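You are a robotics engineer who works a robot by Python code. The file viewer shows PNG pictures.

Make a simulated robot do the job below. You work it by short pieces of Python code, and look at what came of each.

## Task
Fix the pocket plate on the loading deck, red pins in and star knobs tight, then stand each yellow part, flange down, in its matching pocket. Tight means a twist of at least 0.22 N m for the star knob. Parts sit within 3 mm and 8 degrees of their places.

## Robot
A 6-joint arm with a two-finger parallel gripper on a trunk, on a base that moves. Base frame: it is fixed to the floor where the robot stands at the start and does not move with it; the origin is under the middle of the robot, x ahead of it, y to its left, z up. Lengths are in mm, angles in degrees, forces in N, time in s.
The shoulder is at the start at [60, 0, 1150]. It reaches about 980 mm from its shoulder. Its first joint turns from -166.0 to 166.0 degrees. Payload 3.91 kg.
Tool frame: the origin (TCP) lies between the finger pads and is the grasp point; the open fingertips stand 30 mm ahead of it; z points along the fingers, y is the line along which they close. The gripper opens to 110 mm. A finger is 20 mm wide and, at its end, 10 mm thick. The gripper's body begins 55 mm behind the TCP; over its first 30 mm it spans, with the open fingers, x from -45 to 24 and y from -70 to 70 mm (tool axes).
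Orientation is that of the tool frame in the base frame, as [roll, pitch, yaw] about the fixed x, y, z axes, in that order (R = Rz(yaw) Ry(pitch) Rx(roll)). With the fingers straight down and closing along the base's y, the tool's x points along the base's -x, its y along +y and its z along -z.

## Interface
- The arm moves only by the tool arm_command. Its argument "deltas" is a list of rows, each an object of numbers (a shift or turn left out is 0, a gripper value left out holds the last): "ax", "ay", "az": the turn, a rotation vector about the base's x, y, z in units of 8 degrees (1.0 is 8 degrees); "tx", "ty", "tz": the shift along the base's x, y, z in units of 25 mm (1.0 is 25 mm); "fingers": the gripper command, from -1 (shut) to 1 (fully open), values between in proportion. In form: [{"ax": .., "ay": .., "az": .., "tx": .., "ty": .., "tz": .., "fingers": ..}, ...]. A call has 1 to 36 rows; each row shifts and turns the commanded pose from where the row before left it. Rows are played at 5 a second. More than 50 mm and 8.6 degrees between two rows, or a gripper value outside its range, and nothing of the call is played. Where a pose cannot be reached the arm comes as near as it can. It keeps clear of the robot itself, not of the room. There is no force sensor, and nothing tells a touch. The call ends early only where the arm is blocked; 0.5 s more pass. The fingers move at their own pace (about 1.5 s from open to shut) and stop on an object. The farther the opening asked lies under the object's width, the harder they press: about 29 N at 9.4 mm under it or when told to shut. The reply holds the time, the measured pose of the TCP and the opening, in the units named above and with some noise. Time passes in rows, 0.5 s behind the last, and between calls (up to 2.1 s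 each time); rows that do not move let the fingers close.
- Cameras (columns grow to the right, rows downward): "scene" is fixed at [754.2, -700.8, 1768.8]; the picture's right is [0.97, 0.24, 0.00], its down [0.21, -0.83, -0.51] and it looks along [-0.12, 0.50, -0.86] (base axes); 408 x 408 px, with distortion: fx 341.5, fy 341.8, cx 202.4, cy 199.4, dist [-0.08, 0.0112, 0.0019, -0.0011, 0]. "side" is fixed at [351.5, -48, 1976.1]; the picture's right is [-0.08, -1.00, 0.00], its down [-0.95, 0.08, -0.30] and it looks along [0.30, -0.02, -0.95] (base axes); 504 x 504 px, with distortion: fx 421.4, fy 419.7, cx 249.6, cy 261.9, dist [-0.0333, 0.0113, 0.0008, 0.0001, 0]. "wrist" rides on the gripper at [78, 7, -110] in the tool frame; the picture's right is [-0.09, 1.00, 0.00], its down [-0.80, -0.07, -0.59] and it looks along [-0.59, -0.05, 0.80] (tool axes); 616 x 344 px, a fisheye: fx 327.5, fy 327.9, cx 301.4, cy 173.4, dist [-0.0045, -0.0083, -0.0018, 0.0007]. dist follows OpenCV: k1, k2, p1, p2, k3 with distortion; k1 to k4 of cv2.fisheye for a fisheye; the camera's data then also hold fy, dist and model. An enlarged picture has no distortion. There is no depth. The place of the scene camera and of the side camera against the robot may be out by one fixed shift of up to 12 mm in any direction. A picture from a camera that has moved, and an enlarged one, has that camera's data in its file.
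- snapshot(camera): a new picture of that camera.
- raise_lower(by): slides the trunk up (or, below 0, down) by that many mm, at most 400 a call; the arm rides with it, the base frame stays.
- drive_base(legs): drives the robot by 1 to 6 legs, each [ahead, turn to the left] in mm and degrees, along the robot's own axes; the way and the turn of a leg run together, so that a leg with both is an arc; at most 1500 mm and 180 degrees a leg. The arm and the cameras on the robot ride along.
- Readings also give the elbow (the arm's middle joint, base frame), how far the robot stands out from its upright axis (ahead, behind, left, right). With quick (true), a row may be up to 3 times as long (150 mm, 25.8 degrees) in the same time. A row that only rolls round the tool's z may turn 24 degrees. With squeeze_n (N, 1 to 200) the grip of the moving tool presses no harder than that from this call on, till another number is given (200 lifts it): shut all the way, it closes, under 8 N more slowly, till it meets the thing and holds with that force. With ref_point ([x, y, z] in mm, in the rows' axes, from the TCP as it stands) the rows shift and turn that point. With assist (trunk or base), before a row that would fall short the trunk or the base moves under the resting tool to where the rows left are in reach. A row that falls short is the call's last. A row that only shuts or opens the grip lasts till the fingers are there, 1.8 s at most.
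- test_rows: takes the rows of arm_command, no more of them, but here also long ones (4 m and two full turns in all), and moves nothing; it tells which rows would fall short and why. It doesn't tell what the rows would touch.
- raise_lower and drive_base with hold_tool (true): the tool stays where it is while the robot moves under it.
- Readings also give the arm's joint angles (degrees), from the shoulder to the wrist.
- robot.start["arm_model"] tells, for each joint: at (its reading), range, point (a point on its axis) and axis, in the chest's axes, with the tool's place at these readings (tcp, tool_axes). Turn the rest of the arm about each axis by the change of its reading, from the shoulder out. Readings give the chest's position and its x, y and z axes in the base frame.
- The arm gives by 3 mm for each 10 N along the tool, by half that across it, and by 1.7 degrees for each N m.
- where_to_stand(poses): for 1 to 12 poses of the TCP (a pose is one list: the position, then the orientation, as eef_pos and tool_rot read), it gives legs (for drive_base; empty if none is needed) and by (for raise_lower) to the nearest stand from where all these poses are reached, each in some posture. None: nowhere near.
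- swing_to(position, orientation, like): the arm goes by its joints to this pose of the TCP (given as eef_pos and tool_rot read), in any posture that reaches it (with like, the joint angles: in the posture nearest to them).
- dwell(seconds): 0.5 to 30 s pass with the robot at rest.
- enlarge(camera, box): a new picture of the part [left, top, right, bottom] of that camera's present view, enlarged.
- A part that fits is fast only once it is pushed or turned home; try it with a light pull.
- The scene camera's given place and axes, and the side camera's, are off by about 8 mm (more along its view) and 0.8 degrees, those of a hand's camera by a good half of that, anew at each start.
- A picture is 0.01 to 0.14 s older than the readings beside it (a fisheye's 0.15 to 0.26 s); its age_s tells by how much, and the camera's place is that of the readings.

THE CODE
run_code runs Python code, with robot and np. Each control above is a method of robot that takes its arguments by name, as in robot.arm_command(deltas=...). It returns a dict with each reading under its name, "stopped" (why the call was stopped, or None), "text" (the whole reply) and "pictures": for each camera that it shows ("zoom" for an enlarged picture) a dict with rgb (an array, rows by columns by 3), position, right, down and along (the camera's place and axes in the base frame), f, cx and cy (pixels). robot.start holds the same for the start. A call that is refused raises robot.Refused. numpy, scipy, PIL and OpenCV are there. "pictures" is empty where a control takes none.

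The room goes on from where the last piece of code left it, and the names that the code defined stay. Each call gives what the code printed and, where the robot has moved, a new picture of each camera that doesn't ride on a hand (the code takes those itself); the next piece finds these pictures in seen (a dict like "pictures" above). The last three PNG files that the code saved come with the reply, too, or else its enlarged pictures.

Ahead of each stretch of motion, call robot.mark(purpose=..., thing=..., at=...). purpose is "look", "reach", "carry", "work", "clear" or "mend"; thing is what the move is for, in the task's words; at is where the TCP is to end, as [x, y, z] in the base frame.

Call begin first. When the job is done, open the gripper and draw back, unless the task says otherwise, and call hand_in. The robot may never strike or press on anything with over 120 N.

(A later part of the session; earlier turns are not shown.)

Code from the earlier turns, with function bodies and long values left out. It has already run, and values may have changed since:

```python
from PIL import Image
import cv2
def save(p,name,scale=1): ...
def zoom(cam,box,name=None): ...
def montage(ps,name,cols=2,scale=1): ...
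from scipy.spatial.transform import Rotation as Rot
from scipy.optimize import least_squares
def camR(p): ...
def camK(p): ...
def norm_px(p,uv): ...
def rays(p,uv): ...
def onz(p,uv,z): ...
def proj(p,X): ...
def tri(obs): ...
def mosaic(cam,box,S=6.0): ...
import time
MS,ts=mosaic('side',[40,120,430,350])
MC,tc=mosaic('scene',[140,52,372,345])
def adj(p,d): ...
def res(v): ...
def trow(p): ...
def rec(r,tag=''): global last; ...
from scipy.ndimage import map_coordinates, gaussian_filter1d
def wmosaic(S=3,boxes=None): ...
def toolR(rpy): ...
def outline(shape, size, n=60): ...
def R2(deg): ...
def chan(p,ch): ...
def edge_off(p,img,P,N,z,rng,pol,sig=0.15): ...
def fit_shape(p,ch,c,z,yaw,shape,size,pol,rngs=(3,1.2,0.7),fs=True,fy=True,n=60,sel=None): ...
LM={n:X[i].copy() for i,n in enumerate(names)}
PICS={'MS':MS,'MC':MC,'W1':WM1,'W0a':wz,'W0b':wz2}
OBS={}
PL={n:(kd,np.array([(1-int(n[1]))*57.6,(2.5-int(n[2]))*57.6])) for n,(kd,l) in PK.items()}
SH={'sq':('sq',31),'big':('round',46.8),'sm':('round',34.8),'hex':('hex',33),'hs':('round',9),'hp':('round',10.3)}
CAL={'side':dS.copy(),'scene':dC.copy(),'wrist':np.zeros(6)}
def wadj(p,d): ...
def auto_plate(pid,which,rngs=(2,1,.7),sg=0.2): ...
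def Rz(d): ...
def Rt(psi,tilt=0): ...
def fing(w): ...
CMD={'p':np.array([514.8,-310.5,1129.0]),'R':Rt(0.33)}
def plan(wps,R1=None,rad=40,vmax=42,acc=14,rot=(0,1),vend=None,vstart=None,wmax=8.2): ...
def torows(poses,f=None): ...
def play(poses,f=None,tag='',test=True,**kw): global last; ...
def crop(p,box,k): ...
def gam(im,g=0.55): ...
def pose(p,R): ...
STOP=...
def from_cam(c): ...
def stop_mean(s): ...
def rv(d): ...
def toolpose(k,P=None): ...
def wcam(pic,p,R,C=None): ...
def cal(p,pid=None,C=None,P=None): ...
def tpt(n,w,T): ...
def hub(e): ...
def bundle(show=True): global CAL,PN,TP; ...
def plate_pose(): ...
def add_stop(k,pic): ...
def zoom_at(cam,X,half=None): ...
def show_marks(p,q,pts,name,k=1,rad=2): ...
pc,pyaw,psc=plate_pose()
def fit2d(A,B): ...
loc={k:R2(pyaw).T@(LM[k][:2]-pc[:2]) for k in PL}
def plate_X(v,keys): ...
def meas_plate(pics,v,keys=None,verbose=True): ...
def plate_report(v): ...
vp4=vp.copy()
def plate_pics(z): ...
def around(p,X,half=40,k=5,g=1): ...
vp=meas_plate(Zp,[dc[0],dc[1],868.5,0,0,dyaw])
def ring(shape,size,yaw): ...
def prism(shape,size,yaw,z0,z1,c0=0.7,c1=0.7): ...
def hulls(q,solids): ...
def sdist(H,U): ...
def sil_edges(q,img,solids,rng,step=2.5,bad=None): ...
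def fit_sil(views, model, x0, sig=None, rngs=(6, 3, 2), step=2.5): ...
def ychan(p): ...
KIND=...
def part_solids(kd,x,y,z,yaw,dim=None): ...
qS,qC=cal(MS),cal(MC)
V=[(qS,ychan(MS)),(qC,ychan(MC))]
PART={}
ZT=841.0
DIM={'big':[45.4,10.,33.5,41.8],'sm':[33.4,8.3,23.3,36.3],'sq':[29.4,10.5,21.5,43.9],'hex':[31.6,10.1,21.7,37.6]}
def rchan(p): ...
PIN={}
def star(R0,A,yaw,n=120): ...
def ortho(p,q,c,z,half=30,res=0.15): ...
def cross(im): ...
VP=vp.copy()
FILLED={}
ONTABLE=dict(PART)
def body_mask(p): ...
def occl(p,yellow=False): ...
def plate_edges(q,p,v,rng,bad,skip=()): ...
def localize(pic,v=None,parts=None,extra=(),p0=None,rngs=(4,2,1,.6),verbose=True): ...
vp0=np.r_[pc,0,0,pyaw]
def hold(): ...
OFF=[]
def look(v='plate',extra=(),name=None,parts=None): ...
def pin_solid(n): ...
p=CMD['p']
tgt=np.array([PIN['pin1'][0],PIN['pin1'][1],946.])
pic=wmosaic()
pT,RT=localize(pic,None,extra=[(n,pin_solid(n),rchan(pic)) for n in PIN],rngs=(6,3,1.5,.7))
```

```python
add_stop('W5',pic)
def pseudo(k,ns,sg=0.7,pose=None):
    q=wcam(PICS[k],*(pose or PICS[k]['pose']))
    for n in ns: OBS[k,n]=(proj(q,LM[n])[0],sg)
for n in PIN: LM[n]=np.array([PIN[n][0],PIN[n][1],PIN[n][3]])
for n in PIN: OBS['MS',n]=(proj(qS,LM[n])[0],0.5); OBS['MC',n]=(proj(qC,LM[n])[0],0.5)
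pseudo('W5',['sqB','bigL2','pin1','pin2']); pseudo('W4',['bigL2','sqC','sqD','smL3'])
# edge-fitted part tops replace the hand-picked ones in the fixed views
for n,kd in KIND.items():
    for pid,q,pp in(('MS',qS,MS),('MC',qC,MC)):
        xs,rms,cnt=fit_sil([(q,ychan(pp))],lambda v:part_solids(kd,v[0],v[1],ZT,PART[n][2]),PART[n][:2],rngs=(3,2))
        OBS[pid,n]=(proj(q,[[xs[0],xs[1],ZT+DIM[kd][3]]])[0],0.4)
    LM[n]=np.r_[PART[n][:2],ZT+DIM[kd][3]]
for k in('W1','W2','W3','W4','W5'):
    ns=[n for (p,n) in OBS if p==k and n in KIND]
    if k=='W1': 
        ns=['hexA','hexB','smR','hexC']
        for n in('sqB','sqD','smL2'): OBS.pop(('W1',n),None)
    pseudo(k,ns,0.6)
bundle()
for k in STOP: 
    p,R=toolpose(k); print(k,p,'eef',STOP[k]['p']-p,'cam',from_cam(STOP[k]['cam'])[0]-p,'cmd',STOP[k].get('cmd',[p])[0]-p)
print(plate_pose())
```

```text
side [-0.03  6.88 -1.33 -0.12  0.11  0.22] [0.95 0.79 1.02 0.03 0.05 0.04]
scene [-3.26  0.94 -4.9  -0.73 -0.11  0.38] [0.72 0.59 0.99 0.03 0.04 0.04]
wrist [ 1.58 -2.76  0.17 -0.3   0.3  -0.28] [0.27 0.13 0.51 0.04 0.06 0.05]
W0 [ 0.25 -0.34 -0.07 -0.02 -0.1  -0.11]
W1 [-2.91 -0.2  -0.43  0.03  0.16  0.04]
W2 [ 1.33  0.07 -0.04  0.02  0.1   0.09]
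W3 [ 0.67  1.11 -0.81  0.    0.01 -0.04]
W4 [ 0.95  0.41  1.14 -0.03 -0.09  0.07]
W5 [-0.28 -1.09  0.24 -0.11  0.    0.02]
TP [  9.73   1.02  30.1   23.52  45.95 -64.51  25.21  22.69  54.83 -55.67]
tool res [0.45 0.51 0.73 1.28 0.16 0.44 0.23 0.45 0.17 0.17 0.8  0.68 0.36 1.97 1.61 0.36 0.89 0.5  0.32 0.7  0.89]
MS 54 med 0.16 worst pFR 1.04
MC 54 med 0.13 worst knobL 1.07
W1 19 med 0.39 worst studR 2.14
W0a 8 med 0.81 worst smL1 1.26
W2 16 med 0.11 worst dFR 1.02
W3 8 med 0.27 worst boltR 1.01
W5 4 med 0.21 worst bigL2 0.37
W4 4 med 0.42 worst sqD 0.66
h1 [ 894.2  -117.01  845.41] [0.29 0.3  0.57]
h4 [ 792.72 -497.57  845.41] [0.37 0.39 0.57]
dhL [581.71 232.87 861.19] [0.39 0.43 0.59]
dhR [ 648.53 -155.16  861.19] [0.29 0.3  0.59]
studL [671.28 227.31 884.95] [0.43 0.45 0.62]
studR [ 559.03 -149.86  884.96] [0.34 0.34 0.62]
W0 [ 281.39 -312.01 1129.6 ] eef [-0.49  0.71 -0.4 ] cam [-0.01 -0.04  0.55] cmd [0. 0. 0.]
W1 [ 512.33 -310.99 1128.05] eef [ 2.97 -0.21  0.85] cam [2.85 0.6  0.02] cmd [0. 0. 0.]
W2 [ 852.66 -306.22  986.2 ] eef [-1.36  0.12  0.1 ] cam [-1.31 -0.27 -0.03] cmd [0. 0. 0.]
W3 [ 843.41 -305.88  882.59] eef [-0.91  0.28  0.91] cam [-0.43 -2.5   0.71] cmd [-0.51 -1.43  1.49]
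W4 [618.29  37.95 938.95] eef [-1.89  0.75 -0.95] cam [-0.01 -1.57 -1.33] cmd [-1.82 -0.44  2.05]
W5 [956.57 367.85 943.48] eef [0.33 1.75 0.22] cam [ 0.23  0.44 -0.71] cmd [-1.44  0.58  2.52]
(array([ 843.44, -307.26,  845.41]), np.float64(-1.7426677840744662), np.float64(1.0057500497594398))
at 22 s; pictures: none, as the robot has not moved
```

```python
STOP['W1']['m']=(STOP['W1']['m'][0]-[2.0,0,0],STOP['W1']['m'][1])
bundle(False)
pc,pyaw,psc=plate_pose(); print(pc,pyaw,psc,CAL)
qS,qC=cal(MS),cal(MC); V=[(qS,ychan(MS)),(qC,ychan(MC))]
loc={k:PL[k][1]*psc for k in PL}
sz={}
for k in PL:
    for q in(qS,qC):
        chan(q,'r'); f=fit_shape(q,'r',LM[k],pc[2],pyaw,*SH[PL[k][0]],+1,rngs=(1.5,.7)); sz.setdefault(PL[k][0],[]).append(f['size'])
SH={k:(SH[k][0],float(np.mean(v))) for k,v in sz.items()}; print(SH)
PLSIZE=np.mean([fit_shape(q,'r',pc,pc[2],pyaw,'rect',(179,419),-1,n=200)['size'] for q in(qS,qC)],0); print(PLSIZE)
import inspect
_outline=outline
def outline(shape,size,n=60):
    if shape=='rect' and tuple(size)==(178.85,417.1): size=PLSIZE
    return _outline(shape,size,n)
zs=[]
for n,kd in KIND.items():
    if kd in('sq','hex'):
        xs,rms,cnt=fit_sil(V,lambda v:part_solids(kd,*v[:4],dim=v[4:]),[*LM[n][:2],839.5,PART[n][2]]+DIM[kd],sig=[3,3,3,30,3,2,3,3],rngs=(4,2)); zs.append(xs[2])
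ZT=float(np.mean(zs)); print('ZT',ZT,np.std(zs))
for kd in DIM:
    ds=[]
    for n in KIND:
        if KIND[n]==kd:
            xs,rms,cnt=fit_sil(V,lambda v:part_solids(kd,v[0],v[1],ZT,v[2],dim=v[3:]),[*LM[n][:2],PART[n][2]]+DIM[kd],sig=[3,3,30,3,.5,3,3],rngs=(4,2)); ds.append(xs[3:])
    DIM[kd]=list(np.median(ds,0)); print(kd,np.array(DIM[kd]))
for n,kd in KIND.items():
    xs,rms,cnt=fit_sil(V,lambda v:part_solids(kd,v[0],v[1],ZT,v[2]),[*LM[n][:2],PART[n][2]],sig=[3,3,30],rngs=(4,2)); PART[n]=xs; print(n,xs,round(rms,2),LM[n])
ONTABLE=dict(PART)
for n in PIN:
    xs,rms,cnt=fit_sil([(qS,rchan(MS)),(qC,rchan(MC))],lambda v:[prism('round',v[4],0,v[2],v[3],.3,1.5)+[v[0],v[1],0]],[*LM[n][:2],869,892,17],sig=[3,3,5,5,3]); PIN[n]=xs; print(n,xs,rms)
dc,dyaw,e=fit2d([loc[k] for k in('h1','h2','h3','h4')],[LM[k][:2] for k in('studL','dhL','dhR','studR')]); print(dc,dyaw,e)
Zp=plate_pics(867)+[zoom_at('side',[*dc,867]),zoom_at('scene',[*dc,867])]; vp=meas_plate(Zp,[dc[0],dc[1],867.3,0,0,dyaw]); plate_report(vp); VP=vp.copy(); VP[3:5]=0
pT,RT=localize(pic,None,extra=[(n,pin_solid(n),rchan(pic)) for n in PIN],rngs=(3,1.5,.7)); print(pT-CMD['p'])
pT2,RT2=localize(pic,None,parts={},extra=[(n,pin_solid(n),rchan(pic)) for n in PIN],rngs=(3,1.5,.7)); print(pT2-CMD['p'])
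Image.fromarray(Zp[0]['rgb']).save('g.png')
```

```text
[ 843.15 -307.38  845.2 ] -1.7701862470277494 1.006590704697248 {'side': array([-0.81,  7.43, -0.78, -0.13,  0.1 ,  0.19]), 'scene': array([-3.76,  0.65, -4.23, -0.74, -0.1 ,  0.35]), 'wrist': array([ 1.53, -2.73,  0.29, -0.3 ,  0.28, -0.27])}
{'sq': ('sq', 31.256490469348307), 'big': ('round', 47.10411351675184), 'sm': ('round', 35.06335291229398), 'hex': ('hex', 33.23085719109356), 'hs': ('round', 9.018506167022094), 'hp': ('round', 10.395620559308686)}
[180.03 419.96]
ZT 839.2642470047342 0.2250864136063842
big [45.47 10.47 33.86 41.99]
sm [33.35  8.85 23.68 36.4 ]
sq [29.64 10.52 21.64 44.22]
hex [31.76 10.33 21.91 37.92]
bigL1 [733.06 445.71   0.  ] 0.35 [733.03 445.6  881.63]
smL1 [897.61 449.91   0.  ] 0.4 [897.6  449.83 876.08]
sqA [599.74 350.08  75.58] 0.45 [599.76 350.09 883.41]
smL2 [867.05 260.47  -0.  ] 0.3 [867.04 260.39 876.08]
sqB [859.68 172.51   9.5 ] 0.26 [859.66 172.51 883.41]
bigL2 [972.84 128.54  -0.  ] 0.25 [972.84 128.5  881.63]
sqC [871.67  43.39  34.54] 0.26 [871.71  43.37 883.41]
sqD [770.93  73.5    2.5 ] 0.25 [770.92  73.38 883.4 ]
smL3 [783.08 -37.38  -0.  ] 0.34 [783.   -37.4  876.08]
hexA [ 654.66 -275.12   16.83] 0.22 [ 654.7  -275.13  877.33]
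hexB [ 567.46 -257.29   38.11] 0.29 [ 567.51 -257.3   877.33]
smR [ 651.72 -373.59    0.  ] 0.34 [ 651.75 -373.61  876.08]
bigR1 [ 670.66 -481.44   -0.  ] 0.42 [ 670.64 -481.4   881.63]
hexC [ 573.06 -466.55    4.74] 0.12 [ 573.11 -466.57  877.33]
hexD [1066.25 -288.74   10.1 ] 0.19 [1066.2  -288.82  877.33]
bigR2 [1008.45 -367.06   -0.  ] 0.25 [1008.41 -367.08  881.63]
pin1 [955.08 373.66 868.56 891.55  17.3 ] 0.3579115381081738
pin2 [952.18 323.84 868.56 891.59  17.18] 0.44102292691149614
[614.81  39.07] -3.430799148625877 [[ 0.12  0.19]
 [-0.08 -0.03]
 [ 0.1  -0.1 ]
 [-0.14 -0.06]]
[('si', 'k04'), ('si', 'k05'), ('si', 'k14'), ('si', 'k15'), ('si', 'k24'), ('si', 'k25'), ('si', 'h3'), ('sc', 'k00'), ('sc', 'k01'), ('sc', 'k10'), ('sc', 'k11'), ('sc', 'h2'), ('sc', 'k03'), ('sc', 'k04'), ('sc', 'k05'), ('sc', 'k14'), ('sc', 'k15'), ('sc', 'k24'), ('sc', 'k25'), ('sc', 'h3'), ('si', 'k01'), ('si', 'k02'), ('si', 'k03'), ('si', 'k04'), ('si', 'k11'), ('si', 'k14'), ('si', 'k22'), ('si', 'k23'), ('si', 'k24'), ('sc', 'k00'), ('sc', 'k01'), ('sc', 'k02'), ('sc', 'k03'), ('sc', 'k04'), ('sc', 'k10'), ('sc', 'k11'), ('sc', 'k14'), ('sc', 'k21'), ('sc', 'k22'), ('sc', 'k23'), ('sc', 'k24')] rms px 0.13
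plate [614.47  39.08 867.21   0.     0.03  -3.28]
studL hole-target [-0.71  0.35] z 867.2
dhL hole-target [-0.93 -0.11] z 867.25
dhR hole-target [ 0.26 -0.  ] z 867.17
studR hole-target [ 0.01 -0.2 ] z 867.22
loc [956.49 367.89 943.53] -reading [-0.36 -1.05  0.29 -0.04  0.03  0.04] rms 0.07 plate pts None [('sqB', 49), ('bigL2', 89), ('pin1', 35), ('pin2', 35)]
[ 1.35 -0.54 -2.47]
loc [956.69 367.76 943.03] -reading [-0.16 -1.18 -0.21 -0.03 -0.01  0.03] rms 0.07 plate pts None [('pin1', 35), ('pin2', 35)]
[ 1.55 -0.67 -2.97]
at 22 s; pictures: g.png
```

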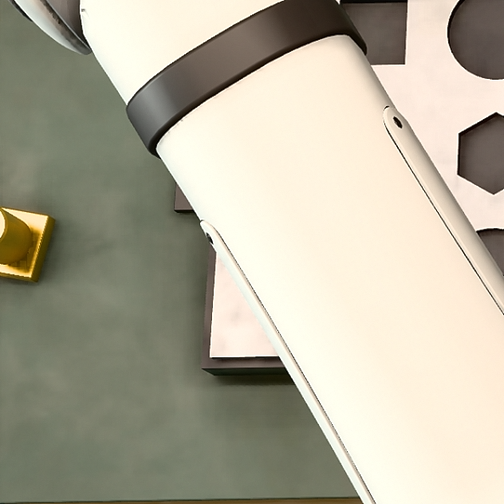

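```python
off=(pT+pT2)/2-CMD['p']; OFF.append((CMD['p'].copy(),CMD['R'].copy(),off,np.zeros(3),34))
def grasp_down(tgt,R1=None,vmax=16,fw=None,**kw):
    p=CMD['p']; h=p[2]-tgt[2]; ps=plan([tgt+[0,0,min(h*0.55,26)],tgt],R1,rad=12,vmax=vmax,acc=9,rot=(0,.5),vend=(8,7))
    f={len(ps)+1:-1}
    if fw: f[0]=fing(fw)
    return play(ps+[ps[-1]]*2,f,'grasp',**kw)
tgt=np.array([PIN['pin1'][0],PIN['pin1'][1],902.5])-off
r=grasp_down(tgt)
pic,pT,RT=look(None,extra=[])if False else (wmosaic(),None,None)
pT,RT=localize(pic,None,extra=[(n,pin_solid(n),rchan(pic)) for n in ('pin2',)],p0=CMD['p']+off,rngs=(3,1.5,.7)); print(pT-CMD['p'])
save(pic,'w.png',2/3)
```

```text
grasp 7 rows t 23.9 cmd [953.63 374.27 905.22] err [ 1.57 -1.37 -2.32] [0.1 0.2 0.1] w 16.8 j [-29.1, 29.7, 29.2] 
loc [954.07 373.89 902.29] -reading [-0.54  1.   -0.84  0.1   0.08  0.12] rms 0.08 plate pts None [('smL1', 37), ('smL2', 34), ('bigL2', 55), ('pin2', 37)]
[ 0.44 -0.37 -2.94]
at 24 s; pictures: scene, side, w.png
```

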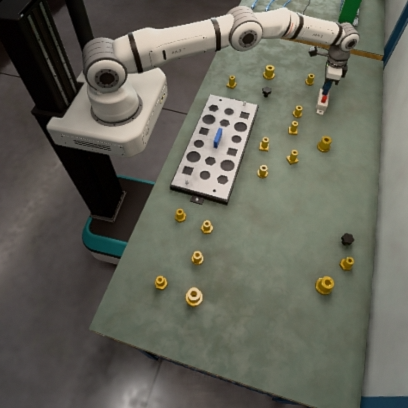

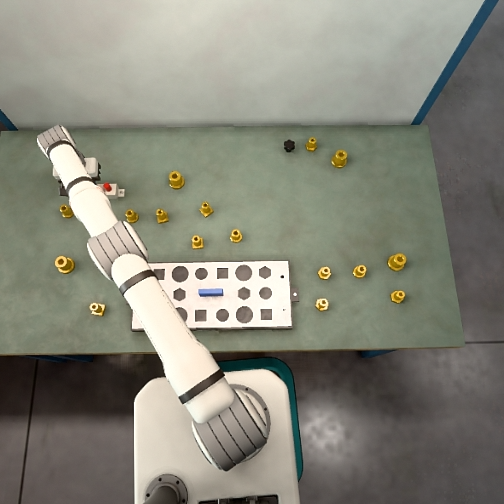

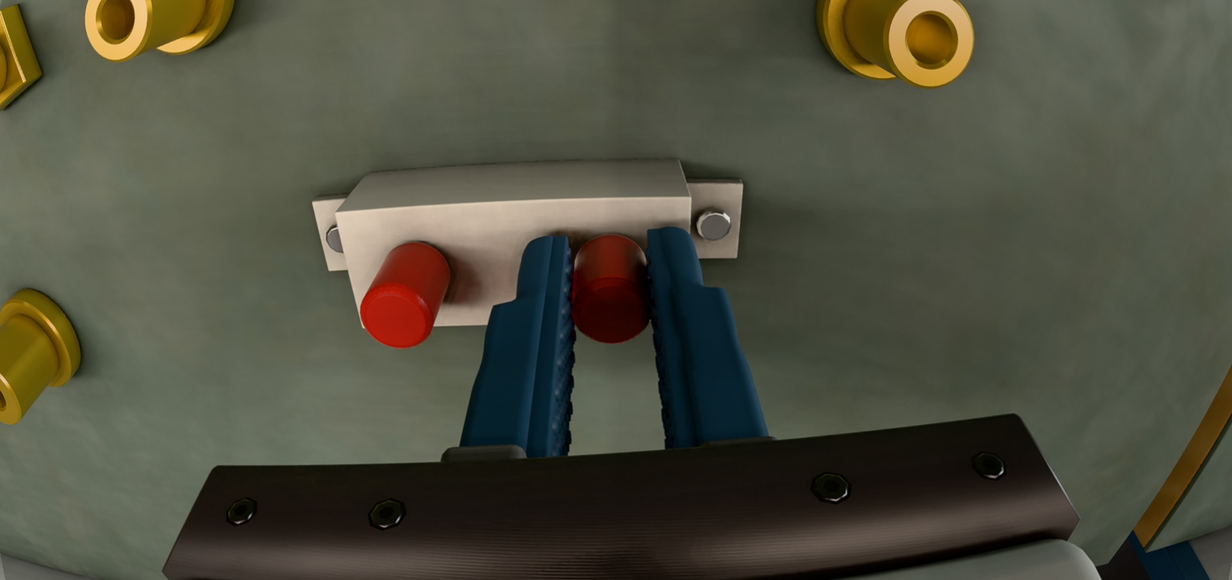

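```python
pin_in=RT.T@(np.array([PIN['pin1'][0],PIN['pin1'][1],PIN['pin1'][2]])-pT); print(pin_in); picG=pic
hR=plate_X(VP,['h3'])[0]; print(hR,LM['dhR'])
tgt=np.array([hR[0],hR[1],936.])-np.r_[(Rt(0)@pin_in)[:2],0]-[1.5,0,-2]
robot.mark(purpose='carry',thing='red pin',at=[hR[0].round(),hR[1].round(),901])
p=CMD['p']; ps=plan([[p[0],p[1],p[2]+34],[p[0]-4,p[1]-4,975],[tgt[0],tgt[1],975],tgt],None,rad=22,vstart=(30,12),vend=(8,7))
r=play(ps+[ps[-1]],None,'carry pin')
pic,pT,RT=look(name='w.png')
zc=zoom_at('scene',hR+[0,0,10]); zs_=zoom_at('side',hR+[0,0,10])
montage([around(zc,hR+[0,0,15],70,4),around(zs_,hR+[0,0,15],70,4),gam(crop(pic,(820,230,1007,417),3),.8)],'g.png',3)
```

```text
[-1.19 -0.34 33.72]
[ 648.4  -155.04  867.21] [ 648.14 -155.04  860.98]
carry pin 23 rows t 28.7 cmd [ 645.72 -154.7   938.  ] err [ 2.08  0.8  -2.8 ] [0.1 0.1 0.1] w 16.8 j [23.5, 130.8, -23.3] 
loc [ 649.07 -153.41  937.86] -reading [1.   0.95 2.64 0.03 0.03 0.13] rms 0.06 plate pts 381 [('sqD', 67), ('hexA', 65), ('smR', 69)]
true-cmd [ 3.35  1.29 -0.14] [0.1  0.17 0.24]
at 29 s; pictures: scene, side, w.png, g.png
```

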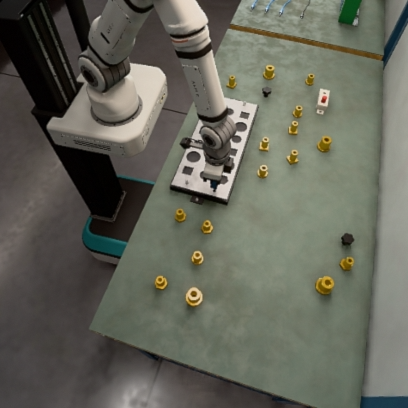

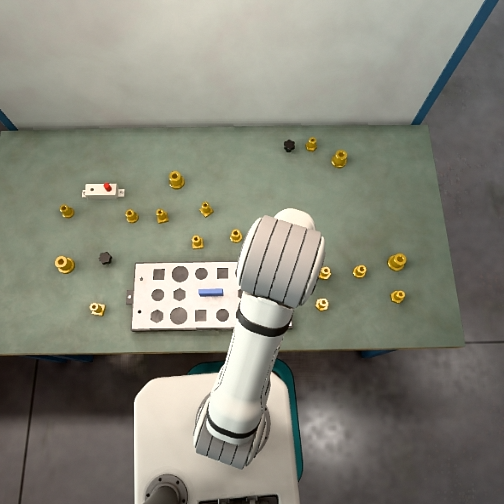

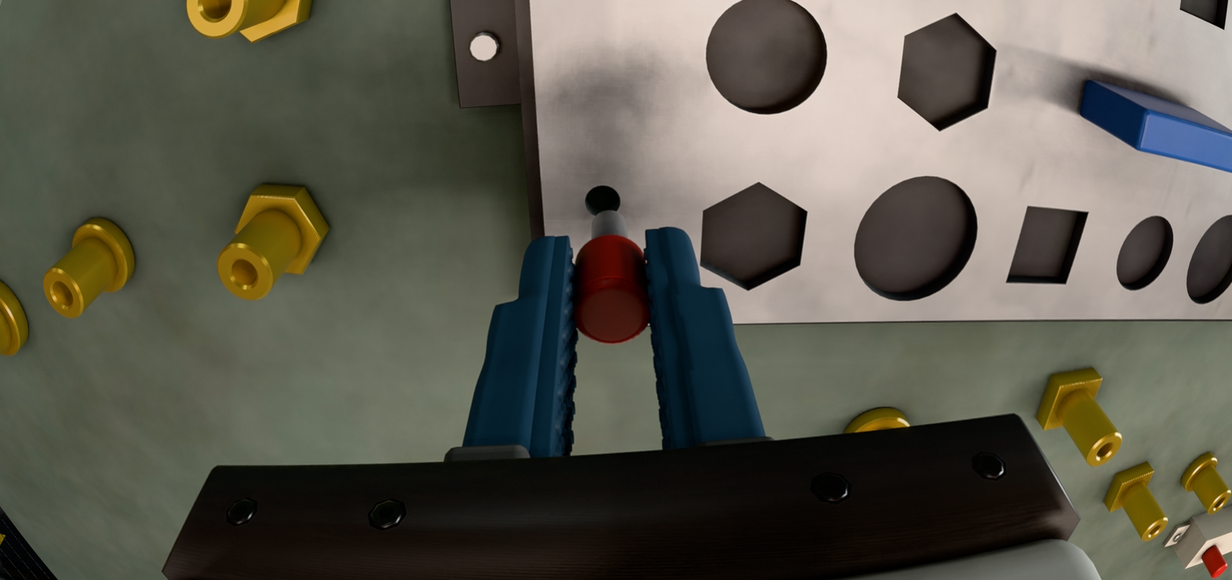

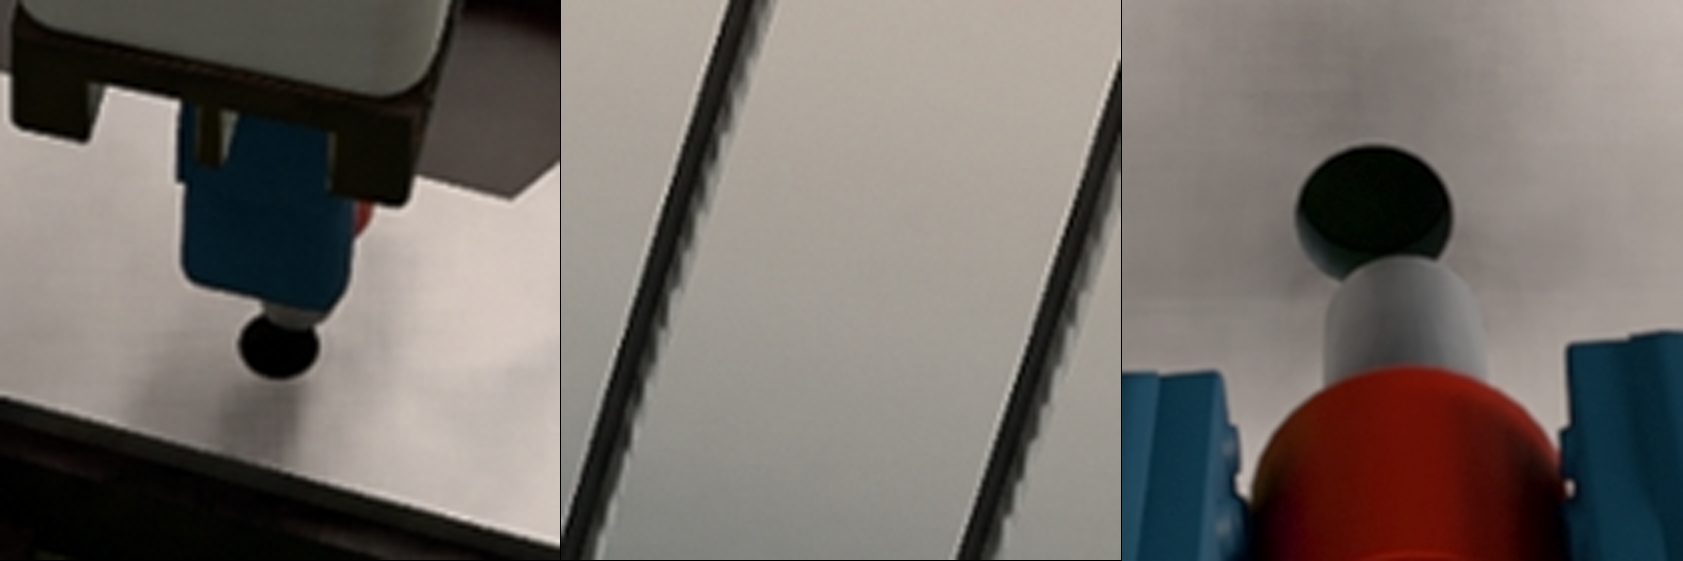

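```python
def overlay(p,q,solids,X,half,k,g=1,col=(0,255,0)):
    u=proj(q,X)[0].round().astype(int); im=np.pad(p['rgb'],((half,half),(half,half),(0,0)))[u[1]:u[1]+2*half,u[0]:u[0]+2*half]
    im=np.ascontiguousarray(gam(cv2.resize(im,None,fx=k,fy=k,interpolation=cv2.INTER_CUBIC),g))
    for Vv,_ in hulls(q,solids):
        cv2.polylines(im,[(((Vv-u+half+.5)*k-.5)*16).round().astype(np.int32)],True,col,1,cv2.LINE_AA,4)
    return im
def pin_model(b,L=24,R=np.eye(3)): return [prism('round',17.2,0,0,23,.3,1.5)@R.T+b,np.r_[prism('round',9.8,0,-L+4,0,0.01,0.01),np.c_[ring('round',7,0),np.full(48,-L)]]@R.T+b]
qW=wcam(pic,pT,RT); b=pT+RT@pin_in; print(b,b-hR)
xs,rms,cnt=fit_sil([(qW,rchan(pic),occl(pic))],lambda v:pin_model(np.array([v[0],v[1],b[2]]))[:1],b[:2],rngs=(5,3)); print(xs,rms,cnt)
hole=[np.c_[ring('round',10.4,0),np.full(48,hR[2])]+[hR[0],hR[1],0]]
montage([overlay(pic,qW,pin_model(b)+hole,b-[0,0,10],120,3),overlay(zc,cal(zc),pin_model(b)+hole,b-[0,0,20],45,8)],'g.png',2)
```

```text
[ 650.16 -153.69  904.13] [ 1.76  1.35 36.92]
[ 650.13 -153.48] 0.3052302458976638 [96]
at 29 s; pictures: g.png
```

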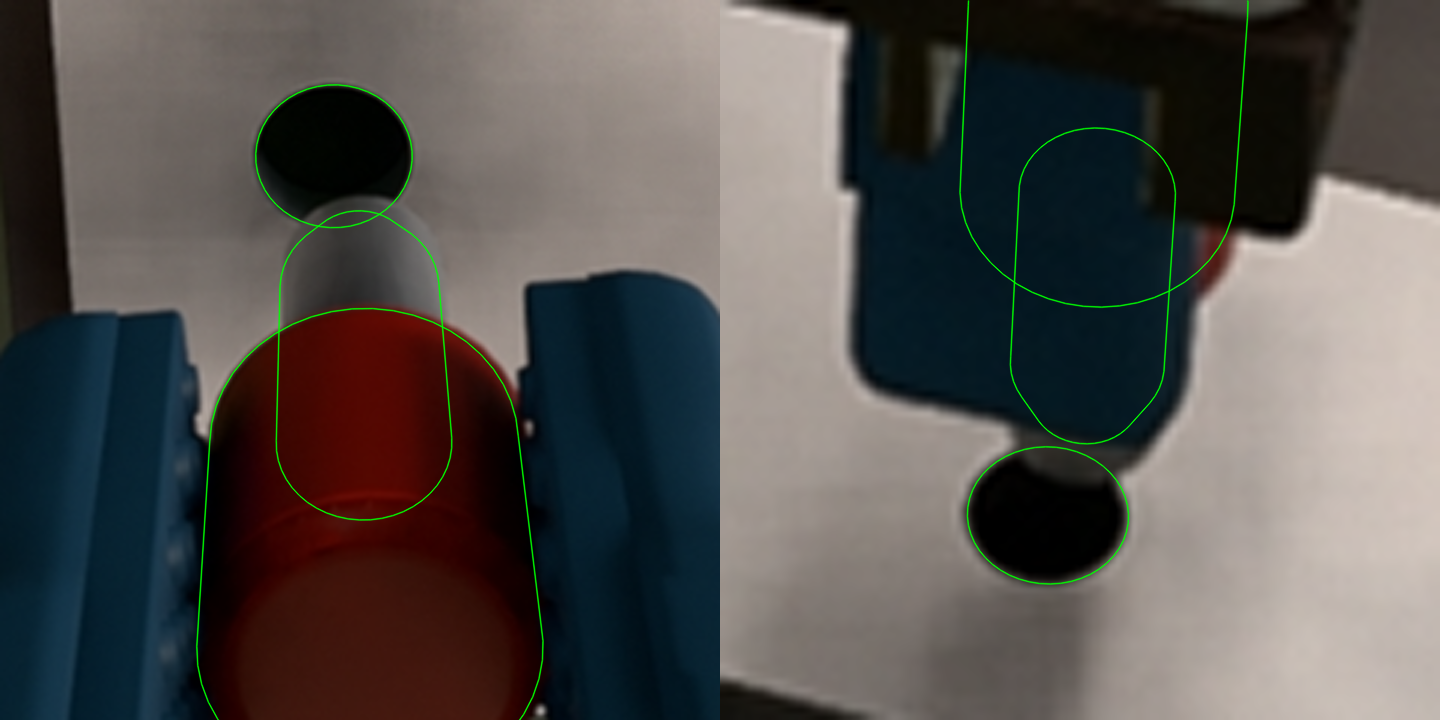

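```python
pin_in=RT.T@(np.array([xs[0],xs[1],b[2]])-pT)
def settle(ps,n=1): return ps+[ps[-1]]*n
d=np.r_[hR[:2]-xs,-7.5]
r=play(settle(plan([CMD['p']+d],vmax=6,acc=6)),None,'align')
pic,pT,RT=look(); b=pT+RT@pin_in; print(b,b-hR)
def pin_model(b,L=27,R=np.eye(3)): return [prism('round',17.2,0,0,23,.3,1.5)@R.T+b,np.r_[prism('round',9.9,0,-L+2,0,0.01,0.01),np.c_[ring('round',7.5,0),np.full(48,-L)]]@R.T+b]
zc=zoom_at('scene',hR+[0,0,10]); qW=wcam(pic,pT,RT)
montage([overlay(pic,qW,pin_model(b)+hole,b-[0,0,15],80,3),overlay(zc,cal(zc),pin_model(b)+hole,b-[0,0,20],30,8,.7)],'g.png',2)
```

```text
align 3 rows t 29.3 cmd [ 643.99 -156.27  930.5 ] err [ 2.11  0.67 -2.4 ] [0.1 0.2 0.1] w 16.8 j [23.9, 130.9, -23.7] 
loc [ 648.11 -155.51  929.56] -reading [ 2.02  0.3   1.73  0.08 -0.07  0.07] rms 0.06 plate pts 372 [('sqD', 69), ('hexA', 66), ('hexB', 30), ('smR', 69)]
true-cmd [ 4.12  0.76 -0.94] [0.15 0.19 0.25]
[ 649.16 -155.54  895.83] [ 0.75 -0.5  28.62]
at 29 s; pictures: scene, side, g.png
```

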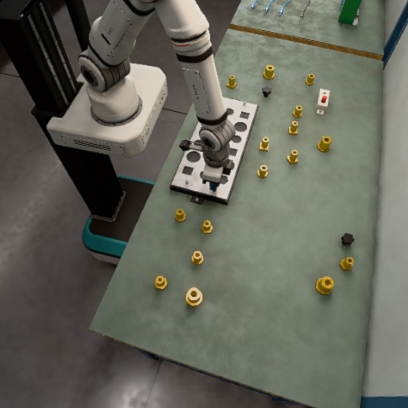

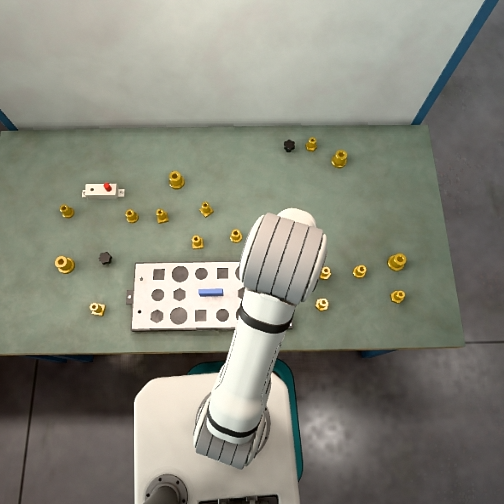

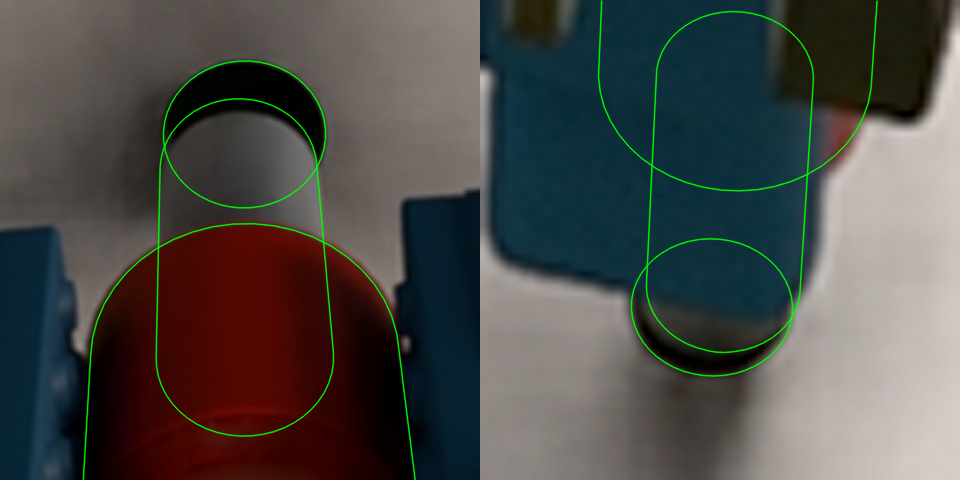

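```python
robot.mark(purpose='work',thing='red pin',at=[hR[0].round(),hR[1].round(),901])
p=CMD['p']; r=play(settle(plan([p+[-.5,.4,-1],p+[-.5,.4,-12]],rad=.5,vmax=4,acc=3)),None,'enter')
def pin_state(zb0=None):
    pic,pT,RT=look(); qW=wcam(pic,pT,RT); b=pT+RT@pin_in
    xs,rms,cnt=fit_sil([(qW,rchan(pic),occl(pic))],lambda v:pin_model(np.array([v[0],v[1],b[2]]))[:1],b[:2],rngs=(5,3))
    print('head bottom if not slipped',b,'seen xy',xs,'apparent slip along x',xs-b[:2]); return pic,pT,RT,b,xs
pic,pT,RT,b,xs=pin_state()
if b[2]<885.5 and np.linalg.norm(xs-b[:2])<0.5:
    p=CMD['p']; r=play(settle(plan([p+[0,0,-(b[2]-VP[2])-3]],vmax=5,acc=3)),None,'home')
    pic,pT,RT,b,xs=pin_state()
zc=zoom_at('scene',hR+[0,0,10]); qW=wcam(pic,pT,RT)
montage([overlay(pic,qW,pin_model(b)+hole,b,80,3),overlay(zc,cal(zc),pin_model(b)+hole,b,30,8,.7)],'g.png',2)
```

```text
enter 5 rows t 30.4 cmd [ 643.49 -155.87  918.5 ] err [ 2.21  0.17 -1.4 ] [0.4 0.  0.1] w 16.8 j [24.1, 131.0, -24.9] 
loc [ 646.69 -155.59  917.42] -reading [ 1.79  0.56  0.67 -0.03 -0.06  0.13] rms 0.07 plate pts 363 [('sqD', 71), ('hexA', 67), ('hexB', 34), ('smR', 70)]
true-cmd [ 3.2   0.28 -1.08] [0.3  0.04 0.24]
head bottom if not slipped [ 647.83 -155.53  883.7 ] seen xy [ 647.83 -155.56] apparent slip along x [ 0.   -0.03]
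home 6 rows t 31.7 cmd [ 643.49 -155.87  899.01] err [1.61 1.97 4.49] [0.3 0.  0.1] w 16.8 j [24.0, 130.7, -24.6] 
loc [ 646.58 -155.53  902.27] -reading [ 1.41 -0.43 -0.57  0.   -0.06  0.12] rms 0.08 plate pts 340 [('sqD', 72), ('hexA', 68), ('hexB', 38), ('smR', 63)]
true-cmd [3.1  0.34 3.26] [ 0.23 -0.1   0.22]
head bottom if not slipped [ 647.81 -155.51  868.55] seen xy [ 647.8  -155.51] apparent slip along x [-0.01  0.  ]
at 32 s; pictures: scene, side, g.png
```

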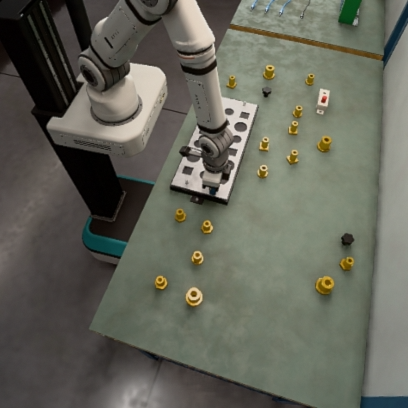

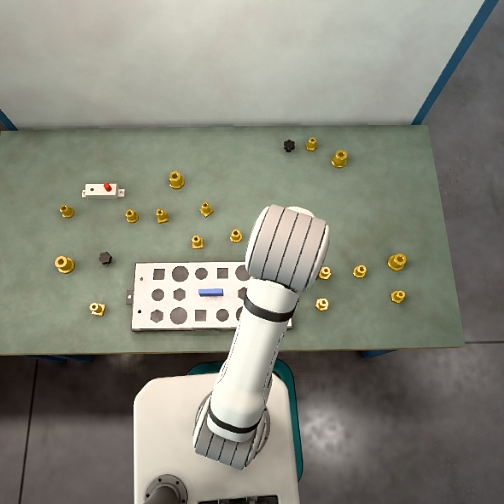

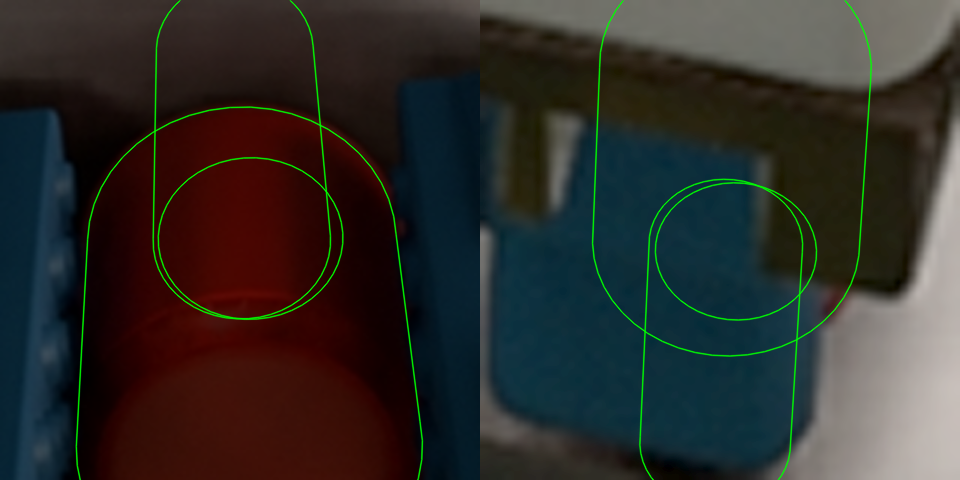

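```python
p=CMD['p']; r=play(settle(plan([p+[0,0,-4]],vmax=3,acc=3)),None,'press')
pic,pT,RT,b,xs=pin_state()
qW=wcam(pic,pT,RT); hi=zoom('wrist',[270,90,350,170]); 
montage([gam(hi['rgb'],.5)],'g.png',1)
```

```text
press 3 rows t 32.5 cmd [ 643.49 -155.87  895.01] err [2.11 0.87 5.89] [ 0.2 -0.1  0.2] w 16.7 j [23.9, 130.8, -24.3] 
loc [ 646.56 -155.42  901.7 ] -reading [ 1.04  0.05  0.05 -0.04 -0.13  0.17] rms 0.08 plate pts 339 [('sqD', 73), ('hexA', 69), ('hexB', 38), ('smR', 61)]
true-cmd [3.07 0.45 6.69] [ 0.07 -0.22  0.34]
head bottom if not slipped [ 647.85 -155.5   867.98] seen xy [ 648.21 -155.47] apparent slip along x [0.36 0.03]
at 33 s; pictures: scene, side, g.png
```

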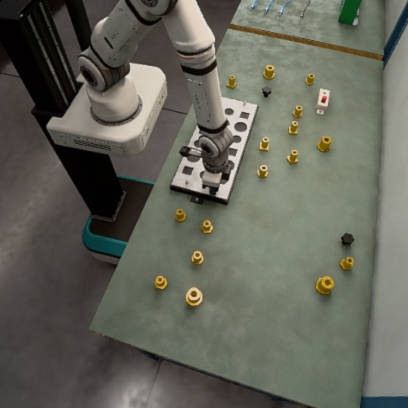

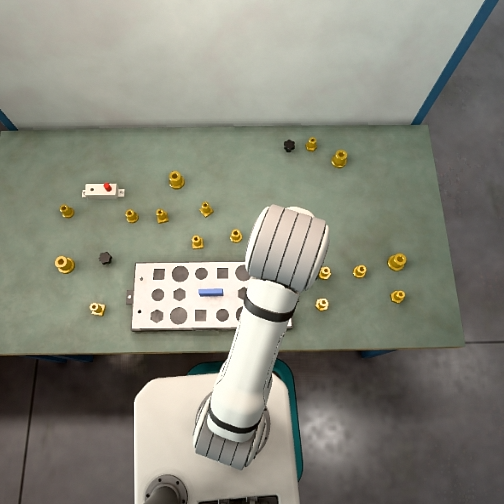

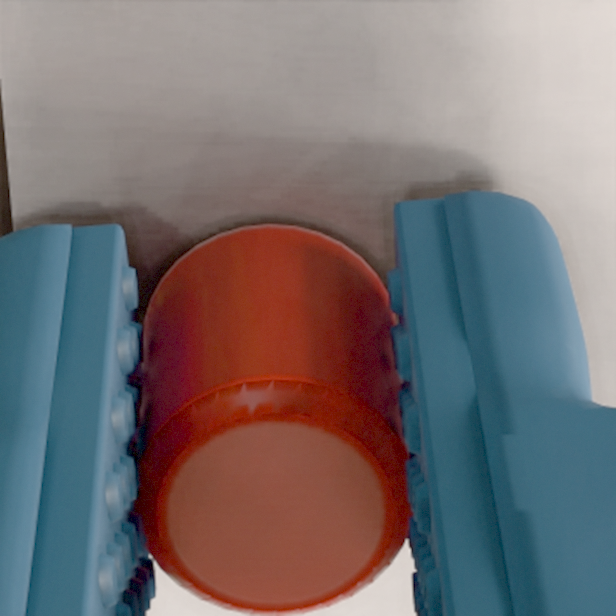

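```python
p=CMD['p']; r=play(settle(plan([[p[0],p[1],904.7]],vmax=5,acc=4)),None,'pull')
pic,pT,RT,b,xs=pin_state()
print(plate_X(VP,['h3']))
print('holder',[tri(((qS,a),(qC,b_)))[0] for a,b_ in [((278.5,462),(1108,244.5)),((463,460),(1083,343)),((469,393),(1147,353)),((285,394),(1166,255))]])
```

```text
pull 4 rows t 33.5 cmd [ 643.49 -155.87  904.7 ] err [ 2.41 -0.13 -1.9 ] [0.4 0.1 0.1] w 16.6 j [24.0, 130.7, -24.8] 
loc [ 646.96 -155.57  901.76] -reading [ 1.64  0.61 -0.83 -0.07  0.06  0.08] rms 0.08 plate pts 337 [('sqD', 75), ('hexA', 68), ('hexB', 38), ('smR', 60)]
true-cmd [ 3.47  0.3  -2.94] [0.29 0.18 0.25]
head bottom if not slipped [ 648.02 -155.52  868.03] seen xy [ 648.81 -155.42] apparent slip along x [0.8 0.1]
[[ 648.4  -155.04  867.21]]
holder [array([938.44, 393.92, 866.52]), array([931.25, 304.33, 866.89]), array([967.75, 302.23, 868.59]), array([974.03, 391.61, 868.01])]
at 34 s; pictures: scene, side, 286_zoom.png, 287_zoom.png, 288_zoom.png
```

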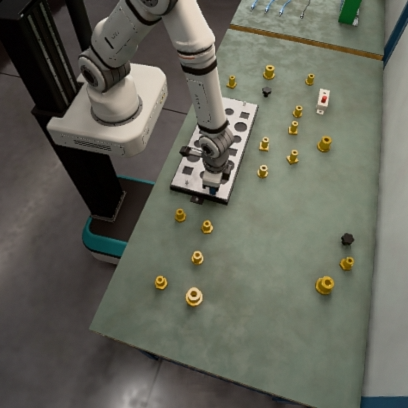

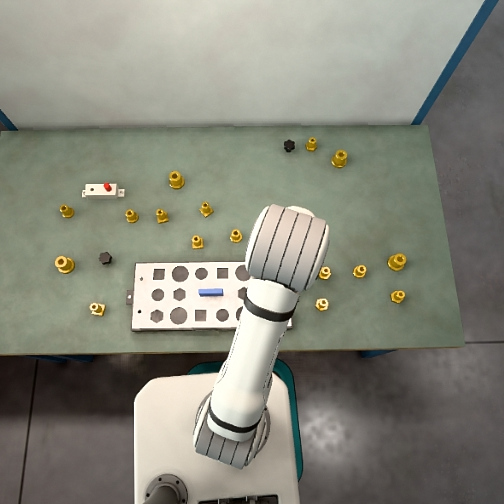

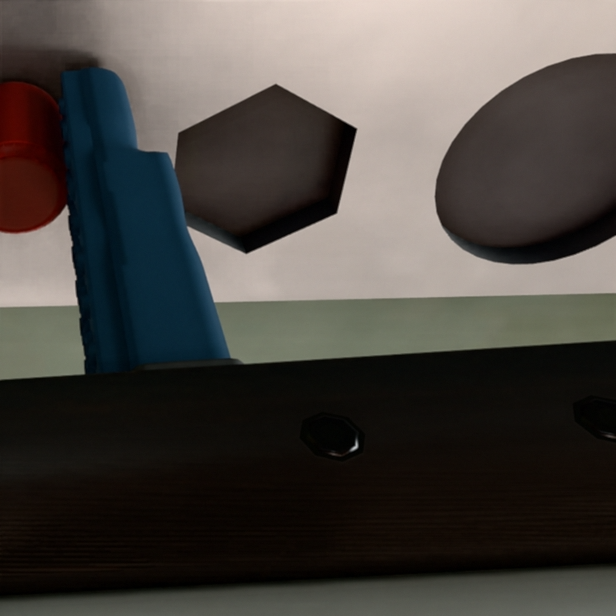

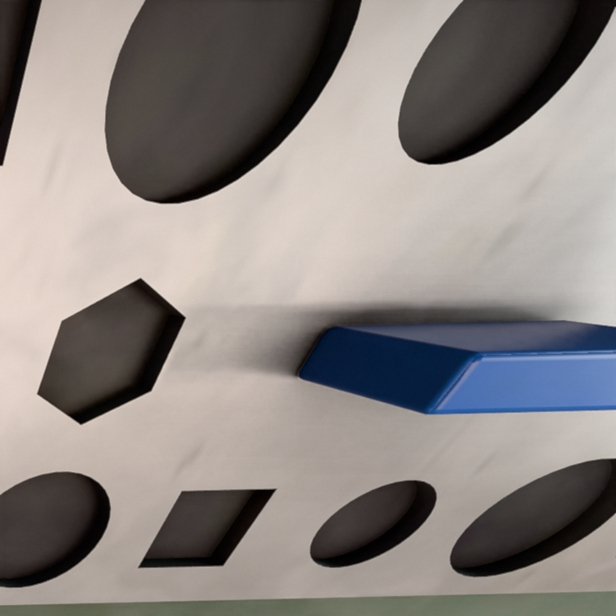

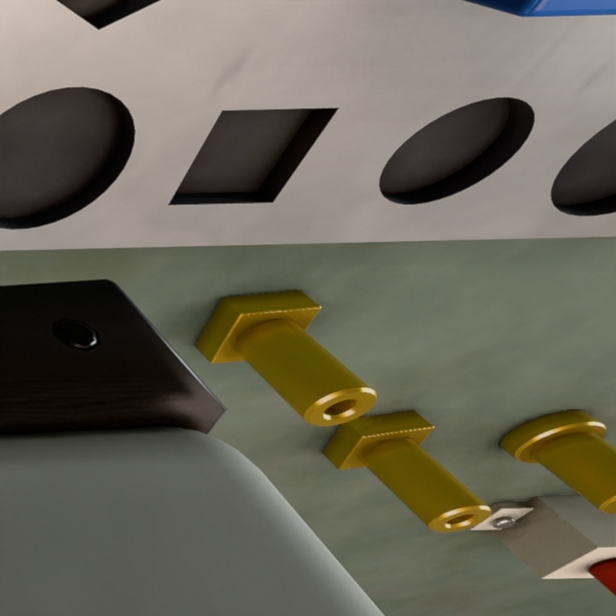

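```python
p=CMD['p']; off=np.array([1.0,-.5,-2.8]); tgt=np.array([PIN['pin2'][0],PIN['pin2'][1],932.])-off
robot.mark(purpose='clear',thing='red pin',at=[p[0].round(),p[1].round(),940])
play([hold()],{0:fing(34)},'open')
robot.mark(purpose='reach',thing='red pin',at=[tgt[0].round(),tgt[1].round(),903])
r=play(settle(plan([[p[0],p[1],962],[tgt[0],tgt[1],962],tgt],None,rad=25,vend=(8,7))),None,'to pin2')
pic,pT,RT=look(None,extra=[('pin2',pin_solid('pin2'),None)][:0]) if False else (wmosaic(),0,0)
pT,RT=localize(pic,None,extra=[('pin2',pin_solid('pin2'),rchan(pic))],p0=CMD['p']+off,rngs=(4,2,1,.7)); print(pT-CMD['p'])
def meas_pin(c):
    ps=[zoom_at(cam,np.r_[c[:2],880]) for cam in('side','scene')]
    xs,rms,cnt=fit_sil([(cal(p),rchan(p)) for p in ps],lambda v:[prism('round',17.25,0,v[2]-23,v[2],.3,1.5)+[v[0],v[1],0]],[c[0],c[1],891.5]); print('pin',xs,rms,cnt); return ps,xs
ps_,xs=meas_pin(hR)
montage([around(p,np.r_[hR[:2],880],50,4) for p in ps_],'g.png',2)
```

```text
open 1 rows t 34.3 cmd [ 643.49 -155.87  904.7 ] err [ 2.41  0.27 -1.6 ] [-0.1 -0.1  0.1] w 33.5 j [23.9, 130.8, -23.2] 
to pin2 20 rows t 38.5 cmd [951.18 324.34 934.8 ] err [ 1.62 -0.04 -1.9 ] [-0.2 -0.1  0.1] w 33.5 j [-25.9, 46.4, 26.1] 
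loc [952.46 323.49 932.82] -reading [-0.04 -1.25  0.45  0.07 -0.03  0.06] rms 0.08 plate pts None [('smL1', 42), ('sqB', 41), ('bigL2', 88), ('pin2', 35)]
[ 1.29 -0.84 -1.98]
pin [ 648.03 -155.4   891.29] 0.33773300484005403 [58, 57]
at 39 s; pictures: scene, side, g.png
```

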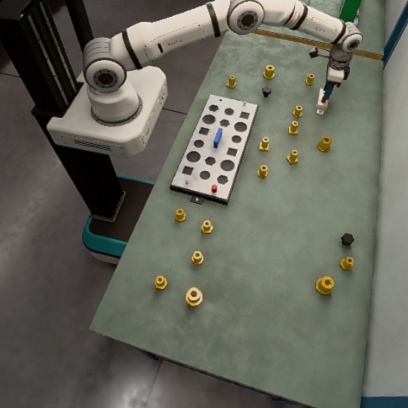

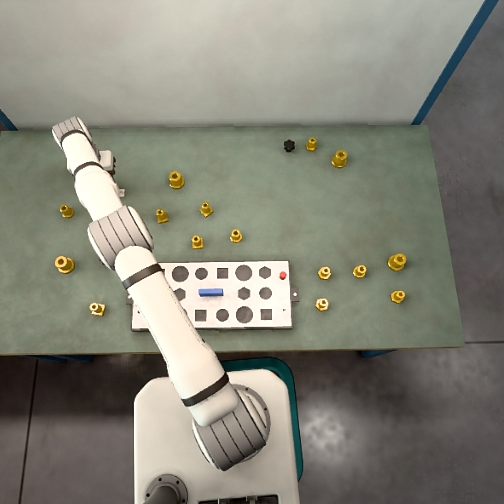

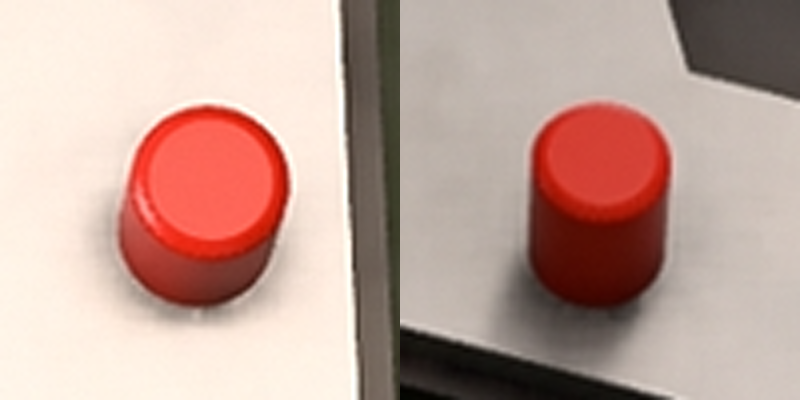

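```python
off=pT-CMD['p']; OFF.append((CMD['p'].copy(),CMD['R'].copy(),off,np.zeros(3),34))
Zp=plate_pics(867)+[zoom_at('side',[*dc,867]),zoom_at('scene',[*dc,867])]; vp=meas_plate(Zp,VP,verbose=False); plate_report(vp); VP=vp.copy(); VP[3:5]=0
r=grasp_down(np.array([PIN['pin2'][0],PIN['pin2'][1],902.5])-off)
pic=wmosaic(); pT,RT=localize(pic,None,p0=CMD['p']+off,rngs=(3,1.5,.7)); print(pT-CMD['p'])
b=np.array(PIN['pin2'][:3]); xs,rms,cnt=fit_sil([(wcam(pic,pT,RT),rchan(pic),occl(pic))],lambda v:pin_model(np.array([v[0],v[1],b[2]]))[:1],b[:2],rngs=(5,3)); print(xs,b)
pin_in=RT.T@(np.r_[xs,b[2]]-pT); print(pin_in)
hL=plate_X(VP,['h2'])[0]
if 15<r['grip_width']<19:
    tgt=np.array([hL[0],hL[1],933.])-np.r_[(Rt(0)@pin_in)[:2],0]-[2.5,0,-0.5]
    robot.mark(purpose='carry',thing='red pin',at=[hL[0].round(),hL[1].round(),901])
    p=CMD['p']; ps=plan([[p[0],p[1],p[2]+34],[p[0]-4,p[1]-1,972],[tgt[0],tgt[1],972],tgt],None,rad=22,vstart=(30,12),vend=(8,7))
    r=play(settle(ps),None,'carry pin')
    pic,pT,RT,b,xs=pin_state(); print(np.r_[xs,b[2]]-hL)
    hole=[np.c_[ring('round',10.4,0),np.full(48,hL[2])]+[hL[0],hL[1],0]]
    zc=zoom_at('scene',hL+[0,0,10]); qW=wcam(pic,pT,RT)
    montage([overlay(pic,qW,pin_model(b)+hole,b-[0,0,15],80,3),overlay(zc,cal(zc),pin_model(b)+hole,b-[0,0,20],30,8,.7)],'g.png',2)
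```

```text
plate [614.56  39.05 867.2    0.     0.04  -3.39]
studL hole-target [-0.26  0.21] z 867.17
dhL hole-target [-0.47 -0.07] z 867.24
dhR hole-target [-0.02 -0.1 ] z 867.16
studR hole-target [-0.26 -0.12] z 867.23
grasp 6 rows t 40.4 cmd [950.89 324.68 904.48] err [ 2.01  1.92 -1.78] [-0.2 -0.1  0.1] w 16.7 j [-25.9, 45.9, 26.2] 
loc [952.1  324.72 901.52] -reading [-0.17 -1.04 -0.66  0.05  0.04  0.05] rms 0.07 plate pts None [('smL1', 53), ('sqB', 39), ('bigL2', 89)]
[ 1.21  0.04 -2.96]
[952.45 324.6 ] [952.18 323.84 868.56]
[-0.34 -0.03 32.96]
carry pin 18 rows t 44.4 cmd [578.16 233.26 933.5 ] err [ 2.24  0.34 -1.  ] [-0.2 -0.1  0.1] w 16.7 j [-38.6, 133.9, 39.2] 
loc [581.24 231.72 930.99] -reading [ 1.85 -1.24 -1.04 -0.01  0.1   0.04] rms 0.05 plate pts 398 [('sqA', 76)]
true-cmd [ 3.08 -1.54 -2.51] [-0.14  0.03  0.2 ]
head bottom if not slipped [581.56 231.61 898.03] seen xy [581.52 231.56] apparent slip along x [-0.04 -0.05]
[ 0.53 -1.67 30.83]
at 44 s; pictures: scene, side, g.png
```

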